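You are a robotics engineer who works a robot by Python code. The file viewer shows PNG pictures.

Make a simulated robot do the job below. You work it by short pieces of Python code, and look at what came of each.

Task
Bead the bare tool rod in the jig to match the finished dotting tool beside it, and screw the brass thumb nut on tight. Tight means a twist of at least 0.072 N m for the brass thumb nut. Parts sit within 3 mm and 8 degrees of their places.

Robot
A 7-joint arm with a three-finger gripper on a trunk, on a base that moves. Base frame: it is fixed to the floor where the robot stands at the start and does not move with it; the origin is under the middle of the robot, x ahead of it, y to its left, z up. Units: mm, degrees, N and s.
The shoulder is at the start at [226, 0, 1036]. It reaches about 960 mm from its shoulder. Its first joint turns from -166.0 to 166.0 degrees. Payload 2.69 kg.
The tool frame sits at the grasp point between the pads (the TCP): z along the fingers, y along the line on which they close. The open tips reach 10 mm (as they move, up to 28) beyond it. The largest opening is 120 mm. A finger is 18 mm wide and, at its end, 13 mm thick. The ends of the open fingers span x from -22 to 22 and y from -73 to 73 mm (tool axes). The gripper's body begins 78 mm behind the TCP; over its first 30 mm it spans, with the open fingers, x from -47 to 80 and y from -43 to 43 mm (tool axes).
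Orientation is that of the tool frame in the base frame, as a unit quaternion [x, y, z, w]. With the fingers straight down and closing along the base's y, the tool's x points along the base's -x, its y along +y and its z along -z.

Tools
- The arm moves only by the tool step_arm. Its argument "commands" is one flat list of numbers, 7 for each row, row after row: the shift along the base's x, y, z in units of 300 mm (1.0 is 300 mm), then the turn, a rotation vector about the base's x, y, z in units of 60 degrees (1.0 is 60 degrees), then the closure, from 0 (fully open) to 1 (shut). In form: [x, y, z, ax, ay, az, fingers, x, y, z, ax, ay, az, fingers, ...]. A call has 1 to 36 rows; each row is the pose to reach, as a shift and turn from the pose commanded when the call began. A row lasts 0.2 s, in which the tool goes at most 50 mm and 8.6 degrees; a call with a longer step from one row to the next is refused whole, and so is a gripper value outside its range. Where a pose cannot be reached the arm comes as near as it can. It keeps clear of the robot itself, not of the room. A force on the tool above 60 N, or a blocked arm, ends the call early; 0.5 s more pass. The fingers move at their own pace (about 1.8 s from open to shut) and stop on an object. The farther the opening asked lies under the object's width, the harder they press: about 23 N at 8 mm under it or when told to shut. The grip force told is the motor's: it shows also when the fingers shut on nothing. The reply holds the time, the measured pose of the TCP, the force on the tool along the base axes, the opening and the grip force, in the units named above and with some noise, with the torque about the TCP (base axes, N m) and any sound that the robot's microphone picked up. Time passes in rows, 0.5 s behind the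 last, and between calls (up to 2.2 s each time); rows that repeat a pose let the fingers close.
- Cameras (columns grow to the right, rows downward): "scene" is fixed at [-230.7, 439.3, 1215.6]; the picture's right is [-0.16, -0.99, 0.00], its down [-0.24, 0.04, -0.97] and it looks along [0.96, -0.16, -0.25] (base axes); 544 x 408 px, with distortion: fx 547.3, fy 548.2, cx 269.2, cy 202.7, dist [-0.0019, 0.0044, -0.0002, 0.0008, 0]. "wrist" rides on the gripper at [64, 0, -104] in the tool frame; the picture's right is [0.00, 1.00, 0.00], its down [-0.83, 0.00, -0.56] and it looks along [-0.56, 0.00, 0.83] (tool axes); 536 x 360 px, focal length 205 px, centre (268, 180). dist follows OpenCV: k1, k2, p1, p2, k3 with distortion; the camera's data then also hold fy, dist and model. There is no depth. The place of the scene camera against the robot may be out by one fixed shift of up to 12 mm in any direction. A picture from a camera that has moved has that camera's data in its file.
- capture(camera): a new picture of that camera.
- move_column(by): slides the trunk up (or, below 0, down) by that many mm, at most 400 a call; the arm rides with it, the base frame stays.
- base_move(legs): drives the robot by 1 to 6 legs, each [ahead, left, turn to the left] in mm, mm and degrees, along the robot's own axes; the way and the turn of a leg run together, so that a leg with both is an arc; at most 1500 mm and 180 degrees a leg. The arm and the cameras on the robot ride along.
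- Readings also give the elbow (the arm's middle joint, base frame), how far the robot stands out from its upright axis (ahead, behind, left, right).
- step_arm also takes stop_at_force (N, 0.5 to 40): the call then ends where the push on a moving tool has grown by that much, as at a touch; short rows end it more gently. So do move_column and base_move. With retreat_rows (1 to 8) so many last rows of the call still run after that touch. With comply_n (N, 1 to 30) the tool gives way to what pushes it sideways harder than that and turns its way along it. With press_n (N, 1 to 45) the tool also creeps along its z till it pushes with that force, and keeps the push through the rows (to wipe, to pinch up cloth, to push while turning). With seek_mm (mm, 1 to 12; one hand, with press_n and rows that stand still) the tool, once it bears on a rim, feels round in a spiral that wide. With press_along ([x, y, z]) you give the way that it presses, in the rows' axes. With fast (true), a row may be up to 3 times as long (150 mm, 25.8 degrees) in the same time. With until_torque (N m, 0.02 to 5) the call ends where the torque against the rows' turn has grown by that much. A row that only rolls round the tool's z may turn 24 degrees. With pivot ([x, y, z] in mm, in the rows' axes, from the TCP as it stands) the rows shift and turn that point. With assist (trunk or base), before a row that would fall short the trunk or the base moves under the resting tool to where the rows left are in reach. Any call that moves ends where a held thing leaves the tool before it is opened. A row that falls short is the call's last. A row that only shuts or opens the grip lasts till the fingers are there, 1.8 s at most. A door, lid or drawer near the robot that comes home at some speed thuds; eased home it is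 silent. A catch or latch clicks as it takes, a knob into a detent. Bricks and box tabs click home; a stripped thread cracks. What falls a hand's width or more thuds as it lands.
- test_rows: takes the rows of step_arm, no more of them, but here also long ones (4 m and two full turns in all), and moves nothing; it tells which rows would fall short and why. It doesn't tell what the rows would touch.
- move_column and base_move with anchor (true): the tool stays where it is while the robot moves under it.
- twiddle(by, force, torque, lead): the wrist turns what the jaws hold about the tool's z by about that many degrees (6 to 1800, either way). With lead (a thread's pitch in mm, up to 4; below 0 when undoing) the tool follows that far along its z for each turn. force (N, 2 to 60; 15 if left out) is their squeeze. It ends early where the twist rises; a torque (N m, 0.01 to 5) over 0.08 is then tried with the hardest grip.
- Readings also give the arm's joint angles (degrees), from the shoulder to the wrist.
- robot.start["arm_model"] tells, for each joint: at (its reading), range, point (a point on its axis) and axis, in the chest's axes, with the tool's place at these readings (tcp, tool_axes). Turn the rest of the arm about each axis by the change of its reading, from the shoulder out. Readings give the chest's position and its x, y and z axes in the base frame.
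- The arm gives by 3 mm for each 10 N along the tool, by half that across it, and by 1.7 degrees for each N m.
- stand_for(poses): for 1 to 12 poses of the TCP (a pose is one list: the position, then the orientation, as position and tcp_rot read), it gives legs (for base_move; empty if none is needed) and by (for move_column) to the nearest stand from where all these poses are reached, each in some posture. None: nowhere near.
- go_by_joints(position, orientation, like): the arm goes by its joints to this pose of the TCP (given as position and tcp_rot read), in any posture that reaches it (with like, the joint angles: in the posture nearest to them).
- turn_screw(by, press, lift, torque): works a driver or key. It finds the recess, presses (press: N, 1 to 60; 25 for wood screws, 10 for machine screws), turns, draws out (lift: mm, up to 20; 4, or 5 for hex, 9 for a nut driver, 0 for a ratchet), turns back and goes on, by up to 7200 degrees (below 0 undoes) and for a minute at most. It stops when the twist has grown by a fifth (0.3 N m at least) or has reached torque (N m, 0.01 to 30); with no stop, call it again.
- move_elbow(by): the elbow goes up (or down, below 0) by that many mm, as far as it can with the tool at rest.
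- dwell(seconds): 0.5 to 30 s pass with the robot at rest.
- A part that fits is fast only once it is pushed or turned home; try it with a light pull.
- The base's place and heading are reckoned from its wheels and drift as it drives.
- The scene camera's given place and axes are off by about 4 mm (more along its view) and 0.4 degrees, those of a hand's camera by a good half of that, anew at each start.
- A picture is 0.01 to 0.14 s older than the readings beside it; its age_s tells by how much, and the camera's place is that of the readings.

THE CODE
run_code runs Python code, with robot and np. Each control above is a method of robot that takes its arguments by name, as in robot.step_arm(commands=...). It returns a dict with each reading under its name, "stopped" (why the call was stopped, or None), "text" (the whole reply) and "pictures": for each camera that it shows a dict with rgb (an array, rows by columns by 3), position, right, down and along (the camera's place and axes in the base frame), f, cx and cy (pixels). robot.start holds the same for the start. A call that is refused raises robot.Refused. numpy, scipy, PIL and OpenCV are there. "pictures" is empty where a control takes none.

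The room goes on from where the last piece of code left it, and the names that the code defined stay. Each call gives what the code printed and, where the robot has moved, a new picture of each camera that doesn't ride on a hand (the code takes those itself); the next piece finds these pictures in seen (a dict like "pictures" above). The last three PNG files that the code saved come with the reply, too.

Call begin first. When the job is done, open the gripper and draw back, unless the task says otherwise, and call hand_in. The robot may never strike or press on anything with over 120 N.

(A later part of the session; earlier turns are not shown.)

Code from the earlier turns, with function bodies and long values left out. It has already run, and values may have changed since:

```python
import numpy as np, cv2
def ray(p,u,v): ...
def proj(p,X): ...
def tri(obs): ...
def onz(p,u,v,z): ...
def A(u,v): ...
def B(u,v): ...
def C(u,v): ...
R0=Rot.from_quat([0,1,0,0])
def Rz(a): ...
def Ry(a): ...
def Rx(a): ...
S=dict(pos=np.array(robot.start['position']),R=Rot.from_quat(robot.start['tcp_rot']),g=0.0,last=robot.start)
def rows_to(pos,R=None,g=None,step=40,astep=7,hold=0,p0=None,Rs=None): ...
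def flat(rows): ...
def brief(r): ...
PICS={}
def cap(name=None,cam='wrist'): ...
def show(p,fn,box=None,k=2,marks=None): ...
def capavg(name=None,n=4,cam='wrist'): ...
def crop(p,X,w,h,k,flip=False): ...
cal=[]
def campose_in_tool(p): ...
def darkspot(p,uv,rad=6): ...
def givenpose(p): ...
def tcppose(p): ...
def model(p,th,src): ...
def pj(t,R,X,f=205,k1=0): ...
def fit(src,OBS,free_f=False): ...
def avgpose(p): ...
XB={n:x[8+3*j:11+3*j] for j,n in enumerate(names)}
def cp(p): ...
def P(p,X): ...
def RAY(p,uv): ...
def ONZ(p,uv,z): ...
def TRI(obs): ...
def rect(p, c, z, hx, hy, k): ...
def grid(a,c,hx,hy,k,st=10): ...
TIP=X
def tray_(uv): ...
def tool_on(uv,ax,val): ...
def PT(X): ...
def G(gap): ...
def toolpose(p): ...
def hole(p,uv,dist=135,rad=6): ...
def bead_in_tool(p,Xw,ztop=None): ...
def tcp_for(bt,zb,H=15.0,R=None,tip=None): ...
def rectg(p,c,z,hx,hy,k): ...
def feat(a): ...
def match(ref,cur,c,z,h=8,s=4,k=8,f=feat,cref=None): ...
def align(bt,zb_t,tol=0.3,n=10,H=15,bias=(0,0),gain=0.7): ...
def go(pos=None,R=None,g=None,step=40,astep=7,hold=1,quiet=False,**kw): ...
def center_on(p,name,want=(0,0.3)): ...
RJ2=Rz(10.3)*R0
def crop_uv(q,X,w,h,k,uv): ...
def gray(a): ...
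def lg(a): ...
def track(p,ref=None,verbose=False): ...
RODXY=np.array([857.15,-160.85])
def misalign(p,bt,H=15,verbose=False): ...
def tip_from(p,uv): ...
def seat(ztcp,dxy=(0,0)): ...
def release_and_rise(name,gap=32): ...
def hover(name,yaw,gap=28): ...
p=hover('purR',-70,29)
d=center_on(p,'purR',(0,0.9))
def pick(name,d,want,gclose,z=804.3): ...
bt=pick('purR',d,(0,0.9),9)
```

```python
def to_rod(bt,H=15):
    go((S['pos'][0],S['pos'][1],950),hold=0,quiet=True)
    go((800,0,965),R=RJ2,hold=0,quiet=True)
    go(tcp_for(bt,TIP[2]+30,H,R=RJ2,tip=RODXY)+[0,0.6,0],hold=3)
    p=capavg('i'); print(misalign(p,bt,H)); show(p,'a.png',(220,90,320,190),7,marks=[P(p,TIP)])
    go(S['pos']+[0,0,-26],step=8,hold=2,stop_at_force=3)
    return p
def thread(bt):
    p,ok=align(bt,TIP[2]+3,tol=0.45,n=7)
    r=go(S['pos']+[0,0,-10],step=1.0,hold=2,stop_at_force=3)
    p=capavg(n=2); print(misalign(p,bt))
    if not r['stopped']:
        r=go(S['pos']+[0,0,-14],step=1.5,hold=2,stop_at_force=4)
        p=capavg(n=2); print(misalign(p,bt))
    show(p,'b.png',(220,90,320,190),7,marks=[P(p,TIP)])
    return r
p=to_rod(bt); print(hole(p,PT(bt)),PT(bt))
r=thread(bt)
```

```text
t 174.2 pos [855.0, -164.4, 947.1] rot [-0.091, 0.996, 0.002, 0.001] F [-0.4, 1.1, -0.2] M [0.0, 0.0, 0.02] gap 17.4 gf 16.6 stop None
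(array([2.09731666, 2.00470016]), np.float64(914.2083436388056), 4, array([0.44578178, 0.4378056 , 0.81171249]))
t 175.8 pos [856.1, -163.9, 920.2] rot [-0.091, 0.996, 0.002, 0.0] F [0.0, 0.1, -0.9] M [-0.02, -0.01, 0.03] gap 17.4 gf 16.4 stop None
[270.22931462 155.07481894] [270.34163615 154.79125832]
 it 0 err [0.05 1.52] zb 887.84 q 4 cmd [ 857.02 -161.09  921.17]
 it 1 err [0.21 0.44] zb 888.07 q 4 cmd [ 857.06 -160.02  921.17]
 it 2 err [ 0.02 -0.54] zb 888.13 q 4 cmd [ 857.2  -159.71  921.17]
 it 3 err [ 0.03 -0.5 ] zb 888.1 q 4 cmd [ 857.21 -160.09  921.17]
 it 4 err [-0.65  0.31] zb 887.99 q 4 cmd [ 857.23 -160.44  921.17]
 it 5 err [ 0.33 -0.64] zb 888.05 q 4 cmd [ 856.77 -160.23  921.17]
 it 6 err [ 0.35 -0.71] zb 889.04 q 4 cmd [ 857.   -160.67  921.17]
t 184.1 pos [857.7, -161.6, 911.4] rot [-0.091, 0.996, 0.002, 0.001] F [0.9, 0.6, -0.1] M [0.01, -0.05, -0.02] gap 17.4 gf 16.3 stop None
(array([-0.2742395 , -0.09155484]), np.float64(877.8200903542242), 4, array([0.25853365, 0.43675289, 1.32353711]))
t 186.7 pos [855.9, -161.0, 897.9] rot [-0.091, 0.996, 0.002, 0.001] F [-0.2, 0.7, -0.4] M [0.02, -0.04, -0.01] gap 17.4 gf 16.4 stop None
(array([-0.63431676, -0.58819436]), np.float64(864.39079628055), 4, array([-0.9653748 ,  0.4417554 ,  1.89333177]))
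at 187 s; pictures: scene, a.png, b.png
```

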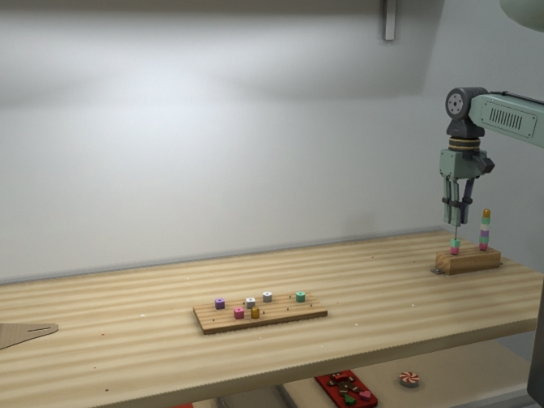

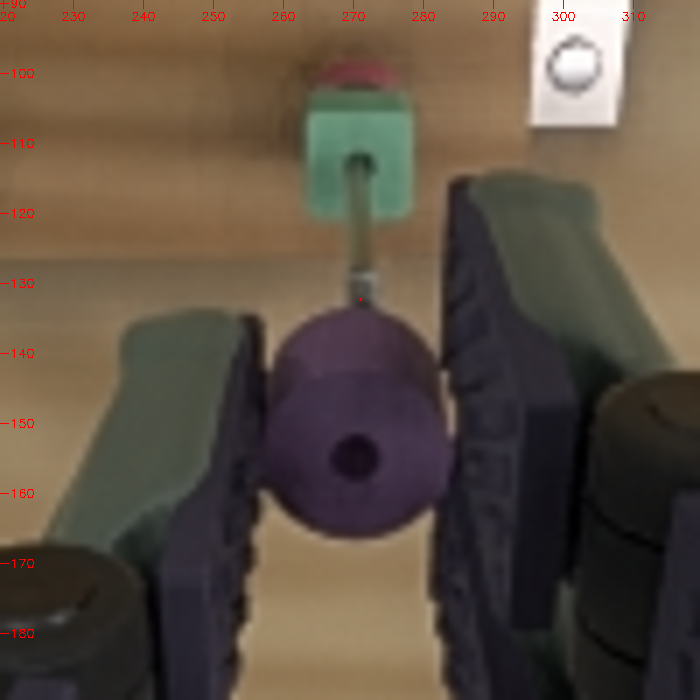

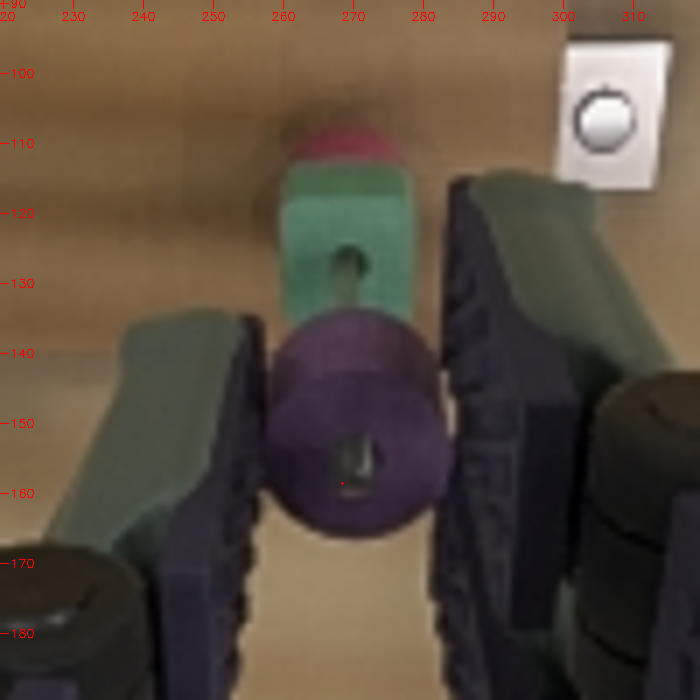

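```python
zt=831.2+15+bt[2]
r=seat(zt,(-0.2,-0.2)); print('expected',zt)
assert r['stopped'] and abs(r['position'][2]-zt)<2.5
release_and_rise('st3')
p=hover('whC',0,27)
d=center_on(p,'whC',(0,0.4))
```

```text
t 189.1 pos [856.7, -162.3, 867.4] rot [-0.091, 0.996, 0.002, 0.0] F [0.1, 1.0, 0.7] M [0.0, 0.02, -0.01] gap 17.4 gf 16.8 stop None
t 191.4 pos [856.5, -162.8, 864.6] rot [-0.091, 0.996, 0.002, 0.001] F [-0.7, 0.8, 0.4] M [0.0, -0.02, 0.01] gap 17.4 gf 16.4 stop stopped in row 9: the force on the tool changed by as much as was asked; the commanded pose now lies on the row's line, as far along as the tool got
expected 862.85
t 192.7 pos [856.5, -162.8, 864.6] rot [-0.091, 0.996, 0.002, 0.001] F [-0.4, -0.2, 0.2] M [0.03, 0.0, 0.04] gap 31.6 gf 0.0 stop None
t 196.6 pos [857.7, -162.3, 945.1] rot [-0.091, 0.996, 0.002, 0.0] F [0.0, -0.4, 0.3] M [0.01, 0.02, 0.01] gap 31.6 gf 0.1 stop None
t 201.9 pos [715.2, 318.7, 827.5] rot [-0.001, 1.0, 0.001, -0.002] F [-0.2, 0.9, -1.2] M [-0.01, 0.0, -0.02] gap 26.7 gf 0.1 stop None
bead in tool [ 0.89  1.02 40.81] world [713.58 320.85 786.42]
at 202 s; pictures: scene, a.png, b.png
```

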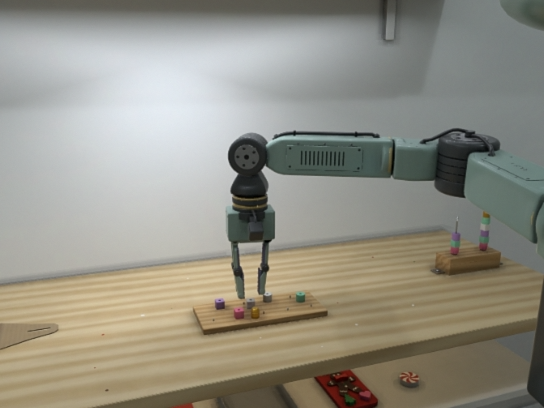

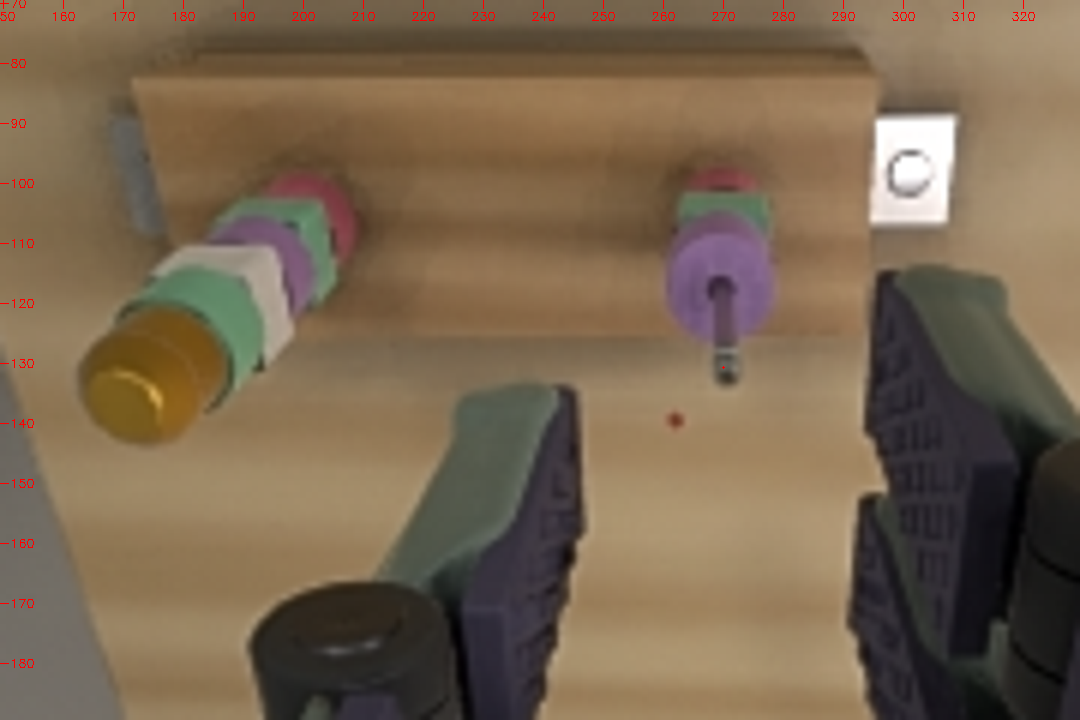

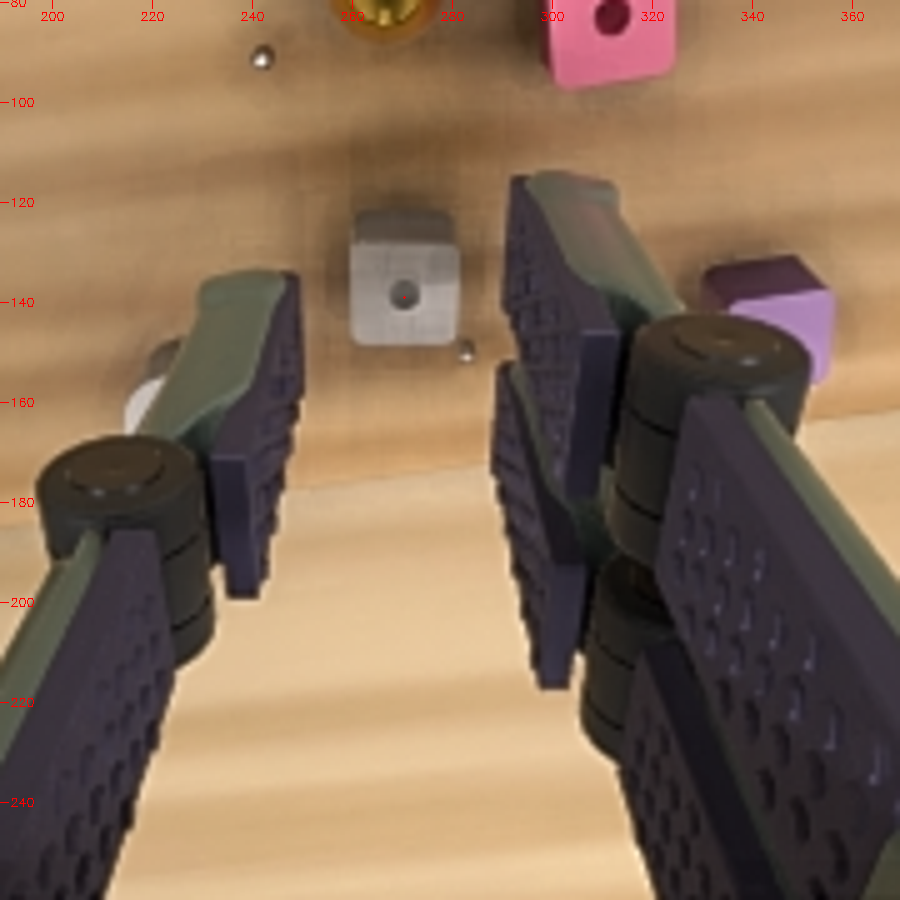

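```python
print('peg',TRI([(PICS['h1'],(282.8,149.6)),(cal[8],(226.8,74.2)),(cal[1],(327.5,164.2))]))
bt=pick('whC',d,(0,0.4),8,z=807)
```

```text
peg (array([729.23, 331.7 , 774.57]), [0.69, 0.29, 0.54])
t 203.6 pos [715.0, 319.4, 804.8] rot [-0.001, 1.0, 0.001, -0.002] F [-0.7, -0.4, -0.4] M [0.0, -0.02, -0.03] gap 26.7 gf 0.0 stop None
bead in tool [-0.    0.92 18.89] world [714.05 321.   786.42]
t 205.8 pos [714.9, 319.4, 804.8] rot [-0.001, 1.0, 0.001, -0.002] F [-0.3, 0.8, 0.1] M [0.0, 0.0, -0.02] gap 16.1 gf 18.6 stop None
[269.61584044 152.96210679] [713.89214243 320.4220205  786.8       ] [ 0.09792318  0.33455146 18.50066481] [714.05008974 320.06107399 805.29975357]
t 207.0 pos [713.6, 317.5, 833.5] rot [-0.001, 1.0, 0.001, -0.002] F [-0.5, -0.5, 0.0] M [0.01, -0.01, 0.02] gap 16.1 gf 18.3 stop None
[269.69946004 152.93401738] [ 0.12  0.39 18.5 ]
at 207 s; pictures: scene, a.png, b.png
```

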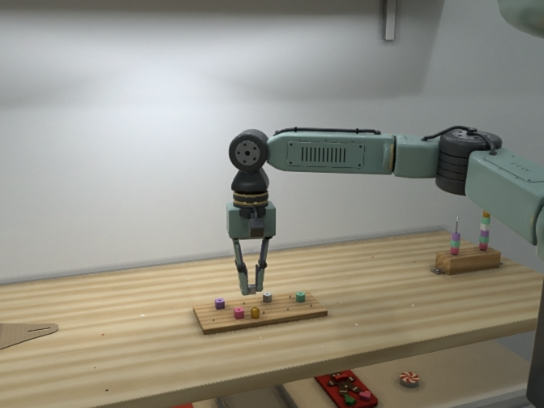

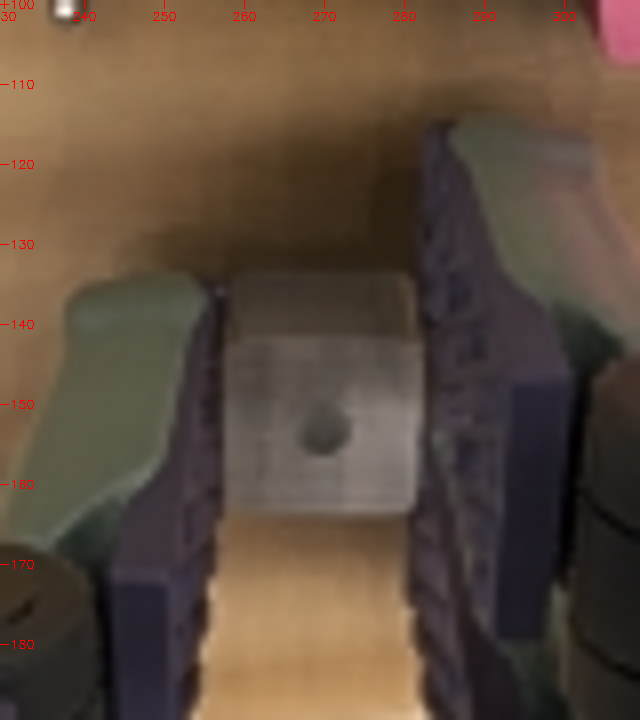

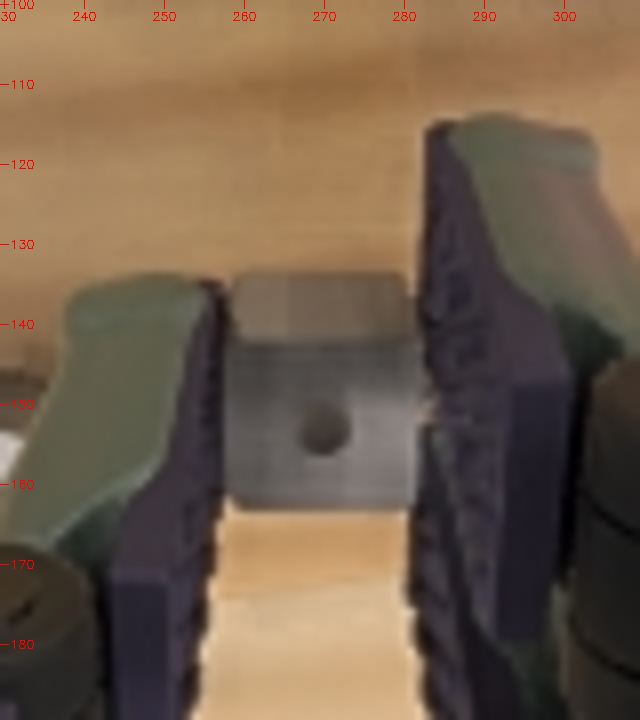

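```python
RODXY=np.array([856.85,-160.85])
p=to_rod(bt); print(hole(p,PT(bt)),PT(bt))
r=thread(bt)
```

```text
t 212.0 pos [857.6, -161.0, 948.8] rot [-0.091, 0.996, 0.002, 0.001] F [0.5, -0.8, -1.0] M [0.0, 0.01, 0.0] gap 16.1 gf 18.7 stop None
(array([-0.10233248, -0.8318846 ]), np.float64(914.3748246926249), 4, array([0.02687817, 0.39028478, 0.82165878]))
t 213.7 pos [856.7, -161.9, 921.4] rot [-0.09, 0.996, 0.002, 0.001] F [-0.6, -0.3, 0.0] M [0.01, -0.01, 0.02] gap 16.1 gf 19.0 stop None
[269.76101186 153.31571592] [269.70071993 152.93259104]
 it 0 err [-0.21  0.44] zb 887.64 q 4 cmd [ 857.04 -160.61  923.02]
 it 1 err [-0.21  0.34] zb 887.74 q 4 cmd [ 856.89 -160.31  923.02]
t 217.1 pos [856.4, -162.5, 911.0] rot [-0.09, 0.996, 0.002, 0.001] F [0.2, -0.2, 0.3] M [-0.03, 0.03, -0.03] gap 16.1 gf 18.7 stop None
(array([0.54153386, 0.08964744]), np.float64(876.4790064163589), 4, array([-0.39016563, -0.2128341 ,  0.96455472]))
t 219.7 pos [857.1, -160.7, 898.2] rot [-0.09, 0.996, 0.002, 0.001] F [-0.5, 0.0, 0.0] M [0.02, 0.02, -0.02] gap 16.1 gf 18.6 stop None
(array([-0.60019547, -0.25471496]), np.float64(863.3457923913675), 4, array([-0.37538115,  0.04518456,  1.31044957]))
at 220 s; pictures: scene, a.png, b.png
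```

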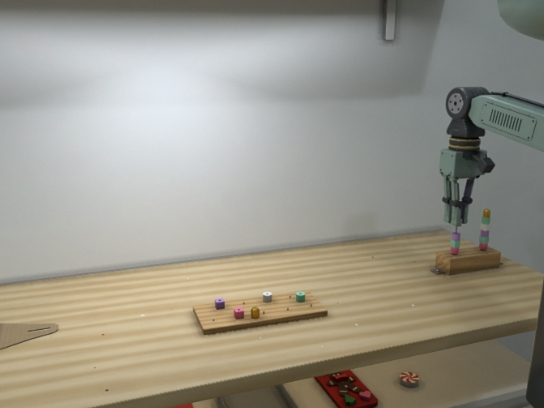

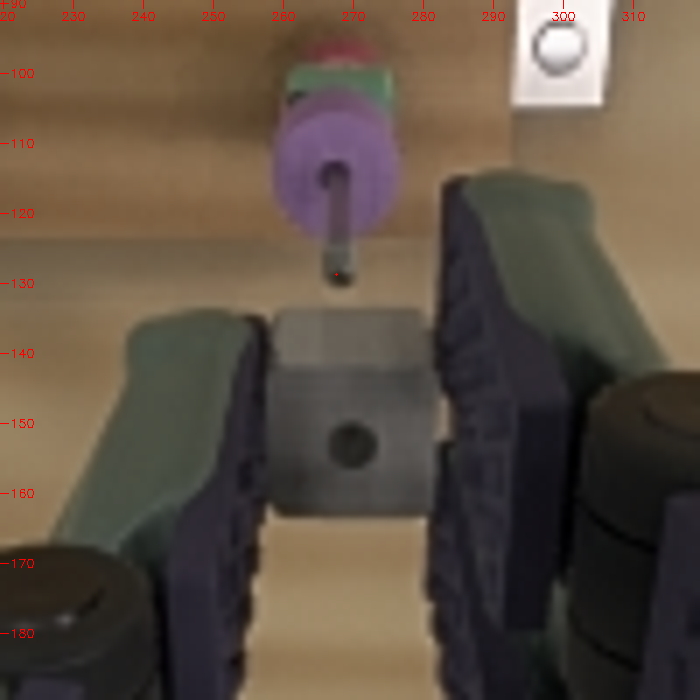

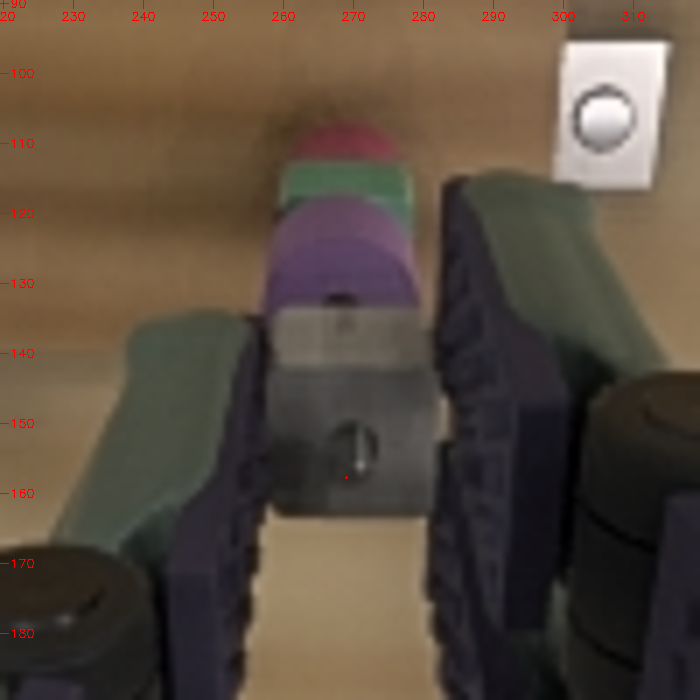

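```python
zt=846.7+15+bt[2]
r=seat(zt,(0,-0.2)); print('expected',zt)
assert r['stopped'] and abs(r['position'][2]-zt)<2.5
release_and_rise('st4')
p=hover('grR',45,29)
d=center_on(p,'grR',(0,0.9))
```

```text
t 221.1 pos [856.1, -161.8, 883.5] rot [-0.09, 0.996, 0.002, 0.001] F [-0.9, -0.2, 0.0] M [0.03, -0.03, -0.02] gap 16.1 gf 18.9 stop None
t 223.3 pos [857.5, -161.1, 879.4] rot [-0.09, 0.996, 0.002, 0.001] F [0.2, -0.1, 0.7] M [-0.01, 0.0, 0.0] gap 16.1 gf 18.6 stop stopped in row 9: the force on the tool changed by as much as was asked; the commanded pose now lies on the row's line, as far along as the tool got
expected 880.2
t 224.2 pos [857.5, -161.1, 879.4] rot [-0.09, 0.996, 0.002, 0.001] F [0.5, -0.6, -0.4] M [0.02, -0.02, -0.02] gap 31.5 gf 0.1 stop None
t 227.5 pos [857.1, -160.9, 948.3] rot [-0.091, 0.996, 0.002, 0.0] F [0.6, 0.5, 0.8] M [0.02, 0.04, -0.03] gap 31.5 gf 0.1 stop None
t 232.3 pos [727.5, 222.0, 830.1] rot [-0.383, 0.924, 0.001, 0.0] F [0.7, 0.3, 0.8] M [-0.01, 0.0, 0.02] gap 28.7 gf 0.1 stop None
bead in tool [ 0.79  0.43 42.59] world [725.93 222.28 787.31]
at 232 s; pictures: scene, a.png, b.png
```

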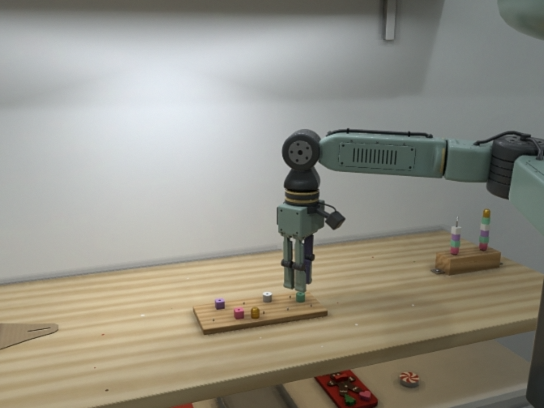

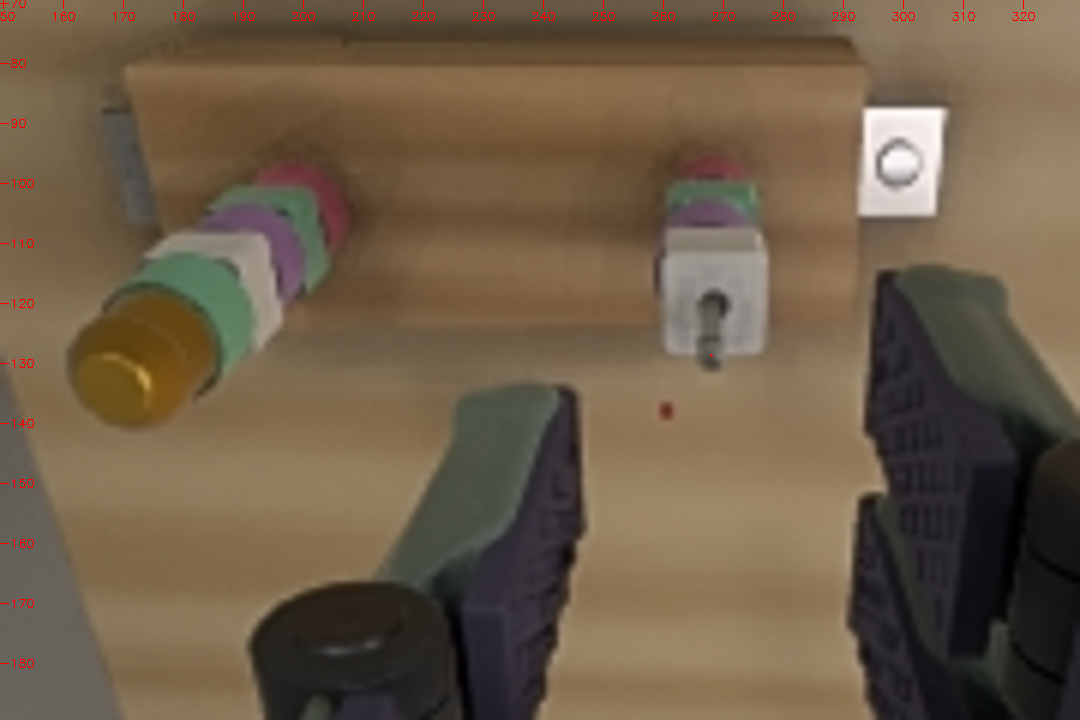

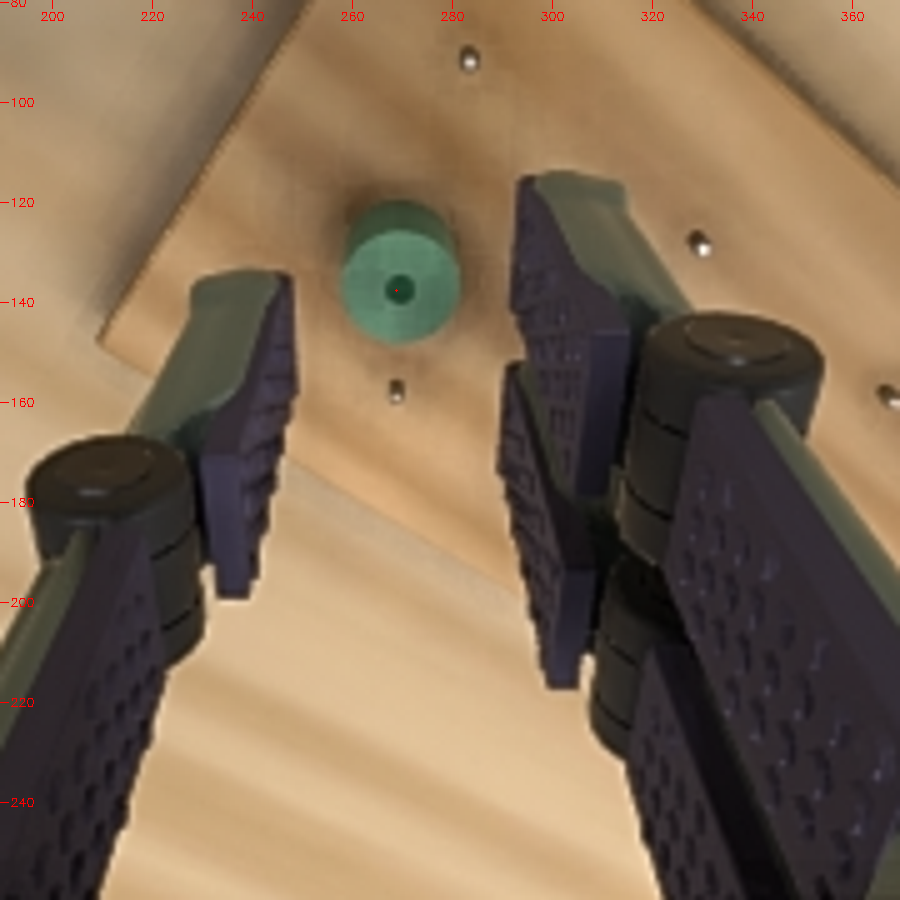

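```python
bt=pick('grR',d,(0,0.9),9,z=804.8)
```

```text
t 234.1 pos [725.6, 220.8, 805.2] rot [-0.383, 0.924, 0.001, 0.0] F [-0.2, 0.0, 0.4] M [0.03, -0.02, 0.01] gap 28.7 gf 0.1 stop None
bead in tool [-0.31  0.14 17.55] world [726.   221.53 787.31]
t 236.3 pos [725.6, 220.9, 805.2] rot [-0.383, 0.924, 0.001, 0.0] F [-0.4, 0.3, 0.5] M [0.0, 0.01, 0.0] gap 17.9 gf 16.9 stop None
[270.90602586 154.42136029] [725.55562449 222.66607397 786.8       ] [-0.7372748   1.18521152 18.05562589] [725.88435035 221.27509669 804.85300663]
t 237.8 pos [725.4, 220.4, 836.1] rot [-0.383, 0.924, 0.001, 0.0] F [0.3, 0.7, -0.2] M [0.02, -0.03, 0.01] gap 17.9 gf 16.8 stop None
[270.89592026 154.44353795] [-0.75  1.18 18.06]
at 238 s; pictures: scene, a.png, b.png
```

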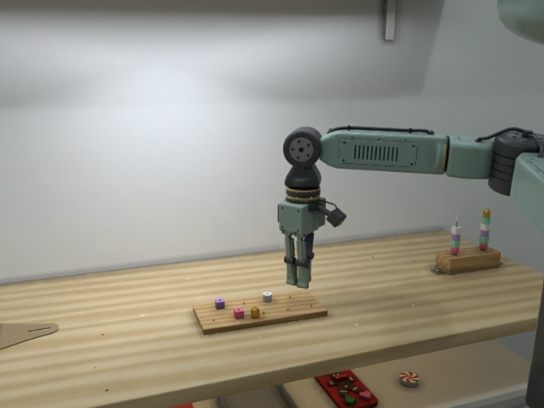

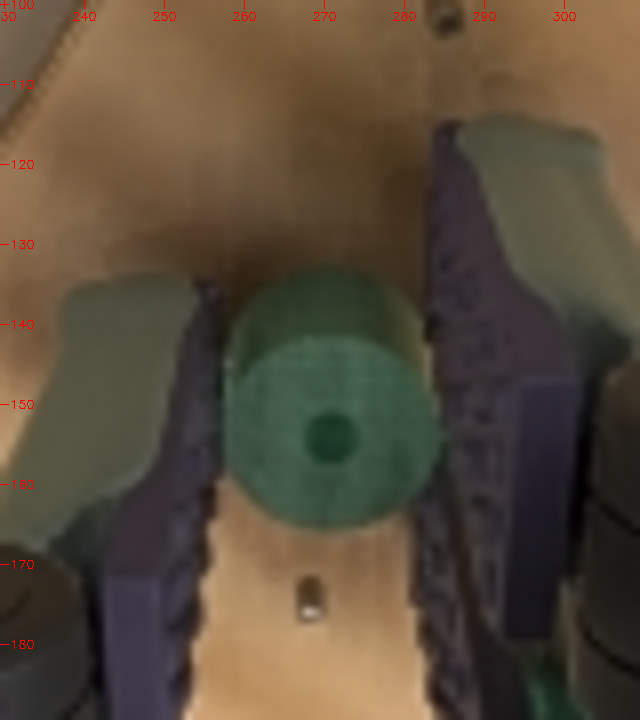

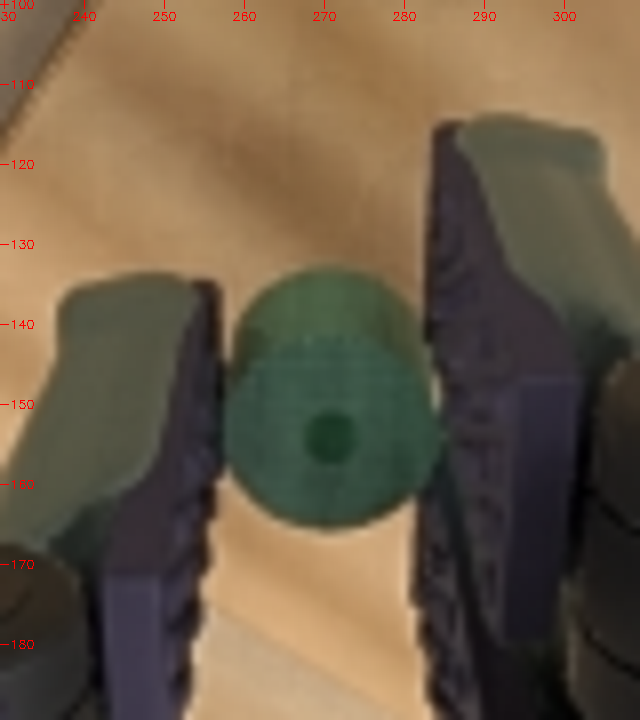

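```python
p=to_rod(bt); print(hole(p,PT(bt)),PT(bt))
p,ok=align(bt,TIP[2]+3,tol=0.45,n=7)
r=go(S['pos']+[0,0,-10],step=1.0,hold=2,stop_at_force=3)
p=capavg(n=2); print(misalign(p,bt))
if not r['stopped']:
    zt=861.5+15+bt[2]
    r=seat(zt); print('expected',zt)
    p=capavg(n=2); print(misalign(p,bt))
show(p,'b.png',(220,90,320,190),7)
```

```text
t 242.5 pos [853.6, -162.8, 947.7] rot [-0.09, 0.996, 0.0, -0.001] F [-0.4, 0.8, 1.2] M [-0.03, 0.0, 0.02] gap 17.9 gf 16.5 stop None
(array([2.70255728, 1.48792073]), np.float64(915.0375249505827), 4, array([0.11734325, 0.52637815, 0.59870158]))
t 244.1 pos [856.0, -162.3, 922.0] rot [-0.09, 0.996, 0.001, -0.001] F [-0.1, 0.1, 0.7] M [0.01, 0.0, -0.05] gap 17.9 gf 16.7 stop None
[270.82976026 154.38047883] [270.89779546 154.43560486]
 it 0 err [0.4  0.34] zb 888.59 q 4 cmd [ 856.32 -161.55  922.58]
 it 1 err [0.34 0.33] zb 888.93 q 4 cmd [ 856.61 -161.31  922.58]
 it 2 err [0.34 0.31] zb 888.93 q 4 cmd [ 856.85 -161.08  922.58]
 it 3 err [-0.8  -0.48] zb 888.9 q 4 cmd [ 857.09 -160.86  922.58]
 it 4 err [-0.83 -0.46] zb 888.87 q 4 cmd [ 856.53 -161.2   922.58]
 it 5 err [0.18 0.39] zb 888.39 q 4 cmd [ 855.95 -161.52  922.58]
t 250.7 pos [855.4, -162.4, 913.3] rot [-0.09, 0.996, 0.001, -0.001] F [0.1, 0.6, 0.7] M [-0.03, 0.0, -0.04] gap 17.9 gf 16.4 stop None
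(array([ 0.77259932, -0.47173202]), np.float64(878.9653926305789), 4, array([-0.24112998, -0.02036591,  1.43883846]))
t 252.1 pos [854.8, -162.8, 899.8] rot [-0.09, 0.996, 0.001, -0.001] F [1.1, 0.8, -1.0] M [0.01, -0.03, 0.02] gap 17.9 gf 16.6 stop None
t 254.8 pos [855.6, -162.8, 895.3] rot [-0.09, 0.996, 0.001, -0.001] F [-0.1, 0.4, 0.2] M [-0.04, 0.0, 0.0] gap 17.9 gf 17.0 stop stopped in row 11: the force on the tool changed by as much as was asked; the commanded pose now lies on the row's line, as far along as the tool got
expected 894.56
(array([0.10914623, 0.512544  ]), np.float64(859.5913220734993), 2, array([-0.67923063,  0.45111756,  2.30139509]))
at 255 s; pictures: scene, a.png, b.png
```

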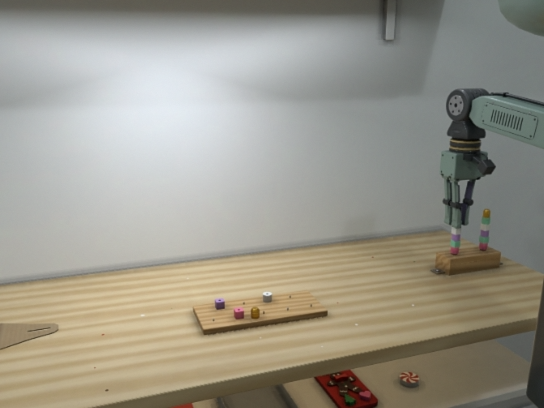

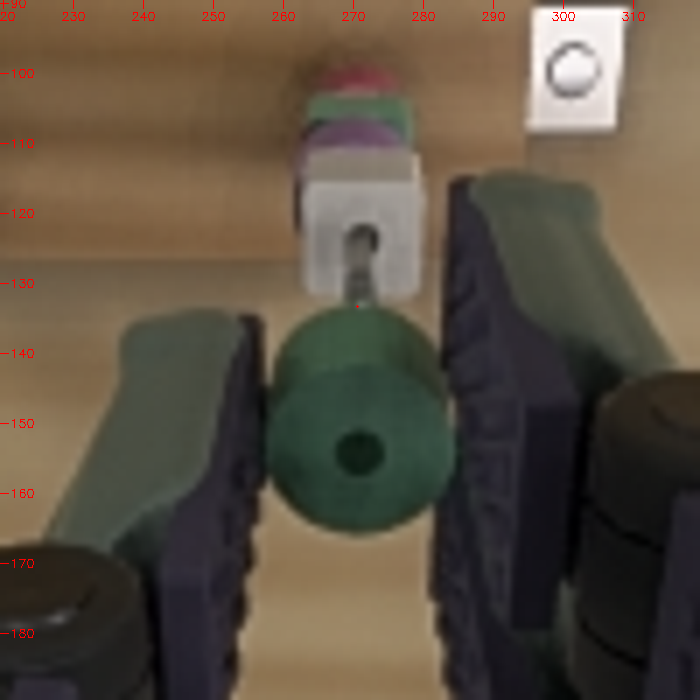

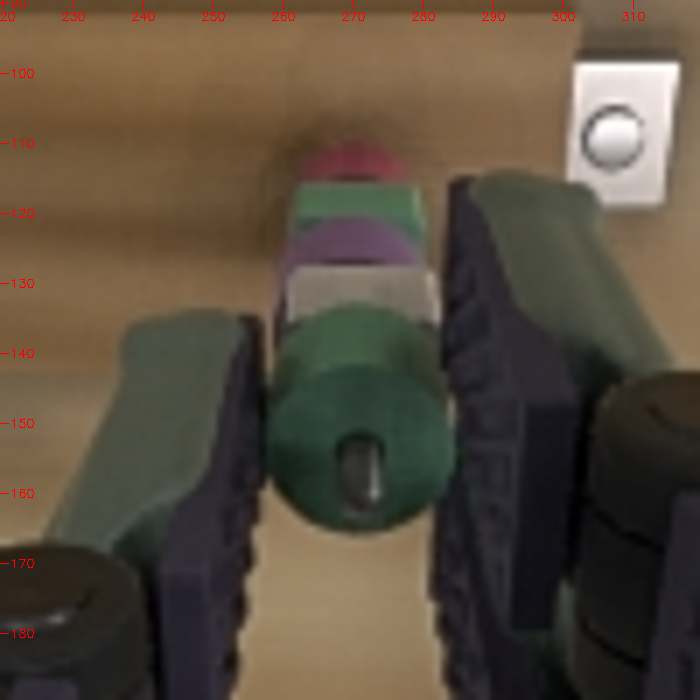

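```python
release_and_rise('st5')
XB['nut']=np.array([672.0,318.0,789.5])
p=hover('nut',105,28)
show(p,'c.png',(245,110,295,160),16,marks=[P(p,XB['nut'])])
```

```text
t 255.7 pos [855.6, -162.8, 895.3] rot [-0.09, 0.996, 0.001, -0.001] F [-0.2, 0.2, 0.3] M [-0.02, 0.0, 0.01] gap 31.7 gf 0.1 stop None
t 258.4 pos [856.0, -162.5, 948.2] rot [-0.09, 0.996, 0.001, -0.001] F [0.6, -0.2, 0.0] M [-0.02, 0.0, 0.01] gap 31.7 gf 0.0 stop None
t 264.5 pos [671.8, 316.3, 830.8] rot [0.792, -0.611, -0.002, 0.001] F [-0.2, 0.4, 0.7] M [0.02, -0.01, 0.01] gap 27.9 gf 0.1 stop None
at 265 s; pictures: scene, a.png, b.png, c.png
```

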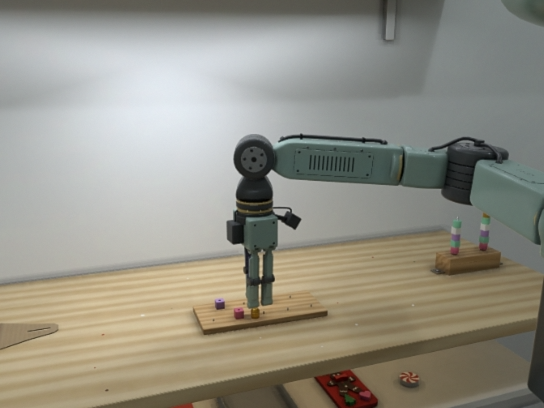

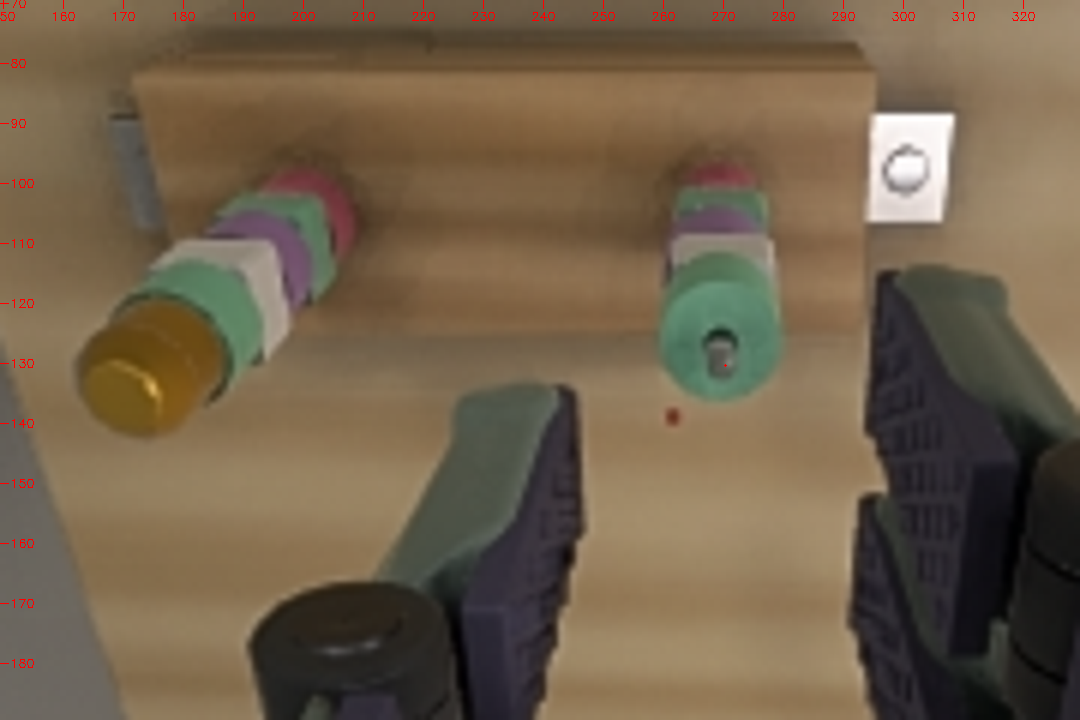

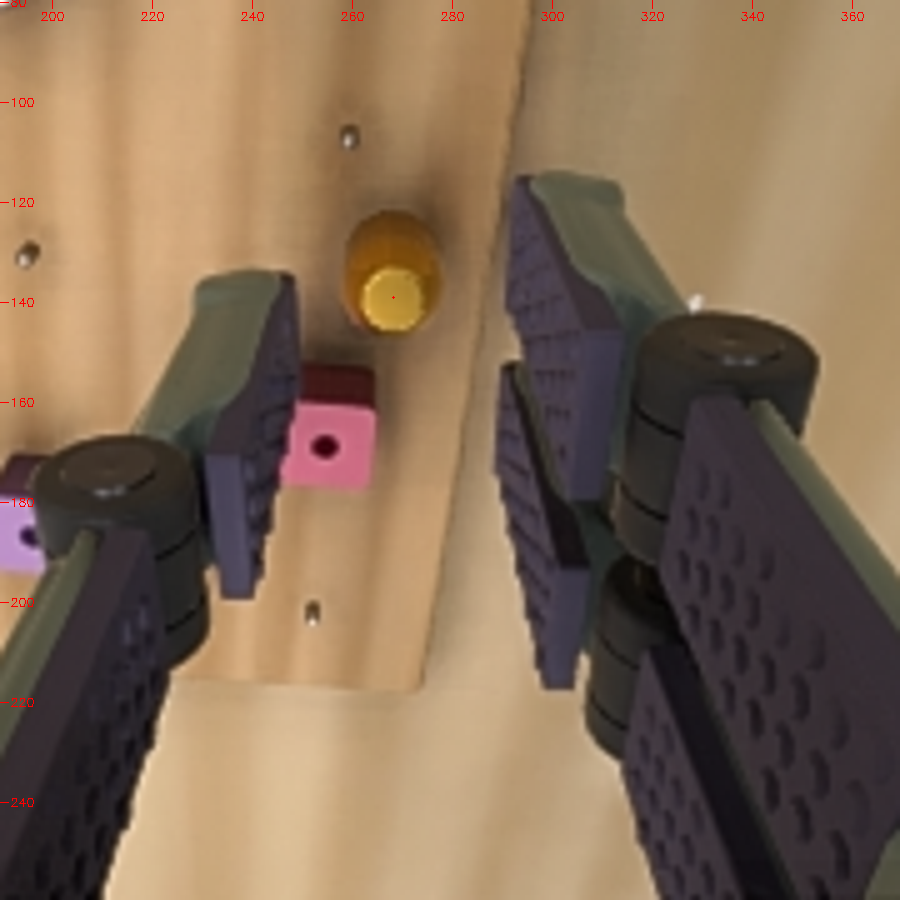

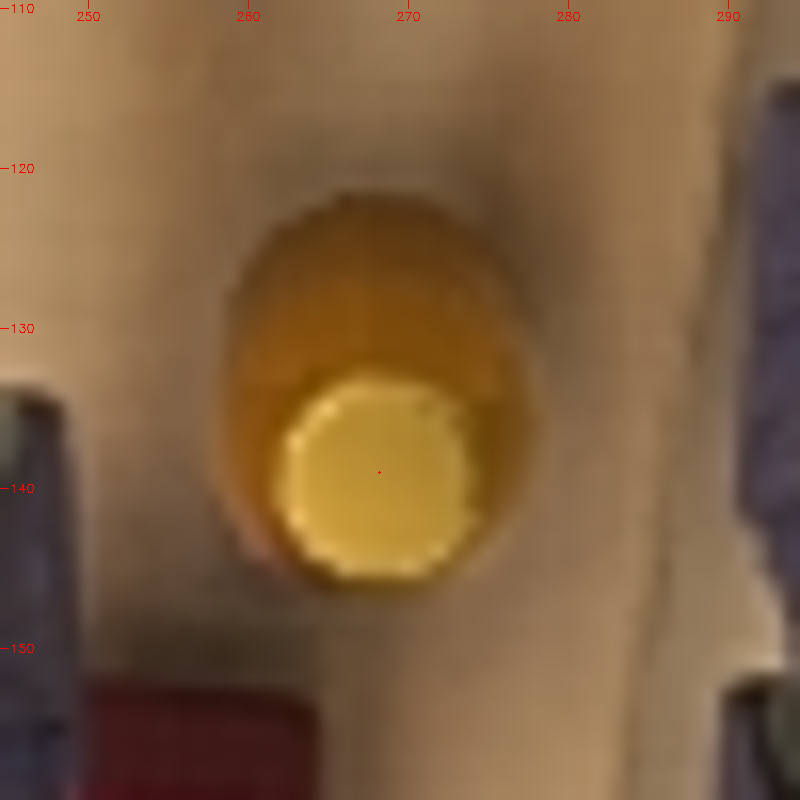

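```python
NT,e=TRI([(p,(268.1,139.3)),(cal[10],(293.4,117.4)),(cal[0],(289.5,102)),(cal[1],(326.3,100.6)),(cal[8],(247.8,149.3)),(PICS['t1'],(277.7,111))]);print(NT,e)
print('near bottom edge',ONZ(p,(268,121.3),771.8),'width',np.linalg.norm(ONZ(p,(258.3,136),783)-ONZ(p,(278.1,136),783)))
t,Rt=toolpose(p); W=ONZ(p,(268.1,139.3),NT[2]); b=Rt.inv().apply(W-t); print(W,b)
d=Rt.apply([b[0],b[1]-0.9,0]); d[2]=0
tgt=S['pos']+d*0.7; tgt[2]=802.5
r=go(tgt,step=5,hold=3,stop_at_force=3)
p=capavg('n2'); print(toolpose(p)[0]); show(p,'a.png',(230,110,310,190),10,marks=[P(p,NT)])
```

```text
[671.95 318.01 789.03] [0.38, 0.1, 0.57, 0.37, 0.53, 0.31]
near bottom edge [674.03871347 310.7803524  771.8       ] width 15.317369758164226
[671.9668574 318.4078982 789.03     ] [-0.27964076 -0.69250214 41.6483552 ]
t 266.5 pos [672.3, 317.6, 802.1] rot [0.792, -0.611, -0.002, 0.001] F [-0.6, 0.1, 0.0] M [0.02, 0.0, -0.01] gap 27.9 gf 0.1 stop None
[672.3584257  317.75511232 802.00417879]
at 267 s; pictures: scene, a.png
```

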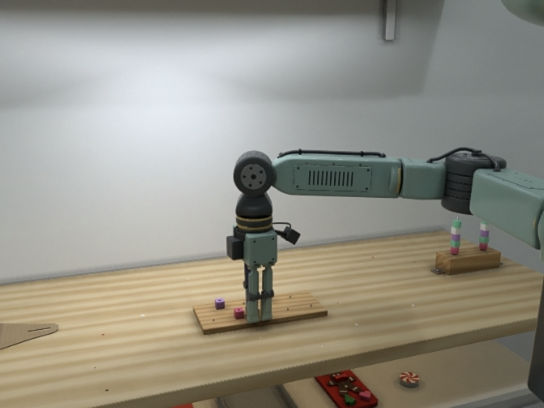

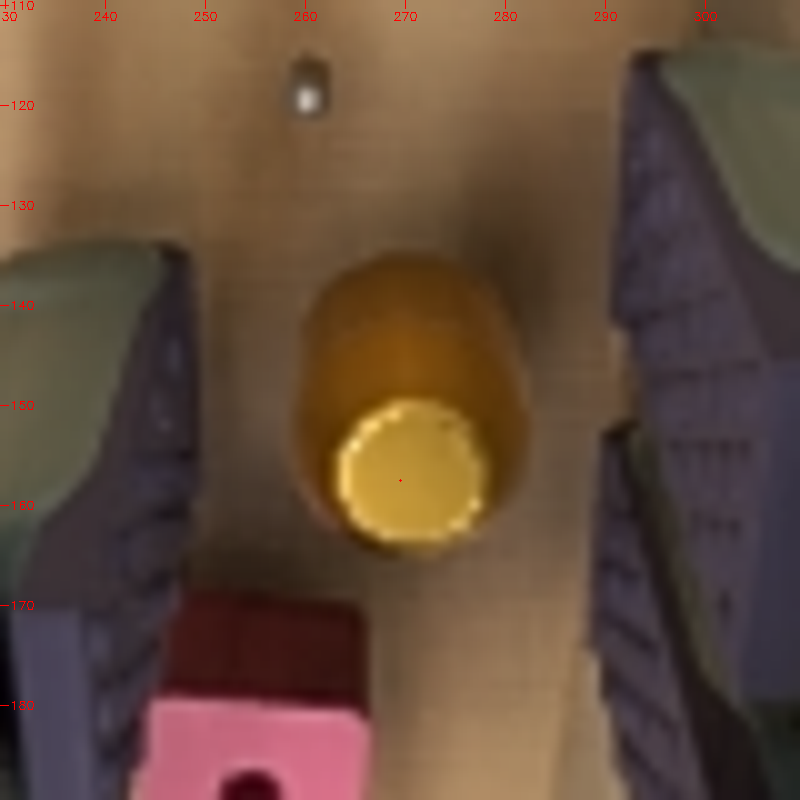

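```python
print(tool_on((270.6,156.7),2,802.05-789.2))
go(g=G(19),hold=1,quiet=True)
r=go(g=G(5),hold=3)
p=capavg('n3'); print(toolpose(p)[0])
go(S['pos']+[0,0,30],step=6,hold=1)
p2=capavg('n4')
show(p,'a.png',(245,120,295,175),14);show(p2,'b.png',(245,120,295,175),14)
```

```text
[ 0.35  0.93 12.85]
t 268.7 pos [672.3, 317.6, 802.2] rot [0.793, -0.609, -0.001, 0.001] F [0.0, 0.0, -0.1] M [0.01, -0.01, 0.0] gap 15.2 gf 20.4 stop None
[672.07423542 317.97444631 801.90204345]
t 270.1 pos [672.3, 317.9, 830.3] rot [0.793, -0.609, -0.001, 0.002] F [0.4, -0.2, -1.0] M [-0.03, 0.01, -0.02] gap 15.2 gf 20.0 stop None
at 270 s; pictures: scene, a.png, b.png
```

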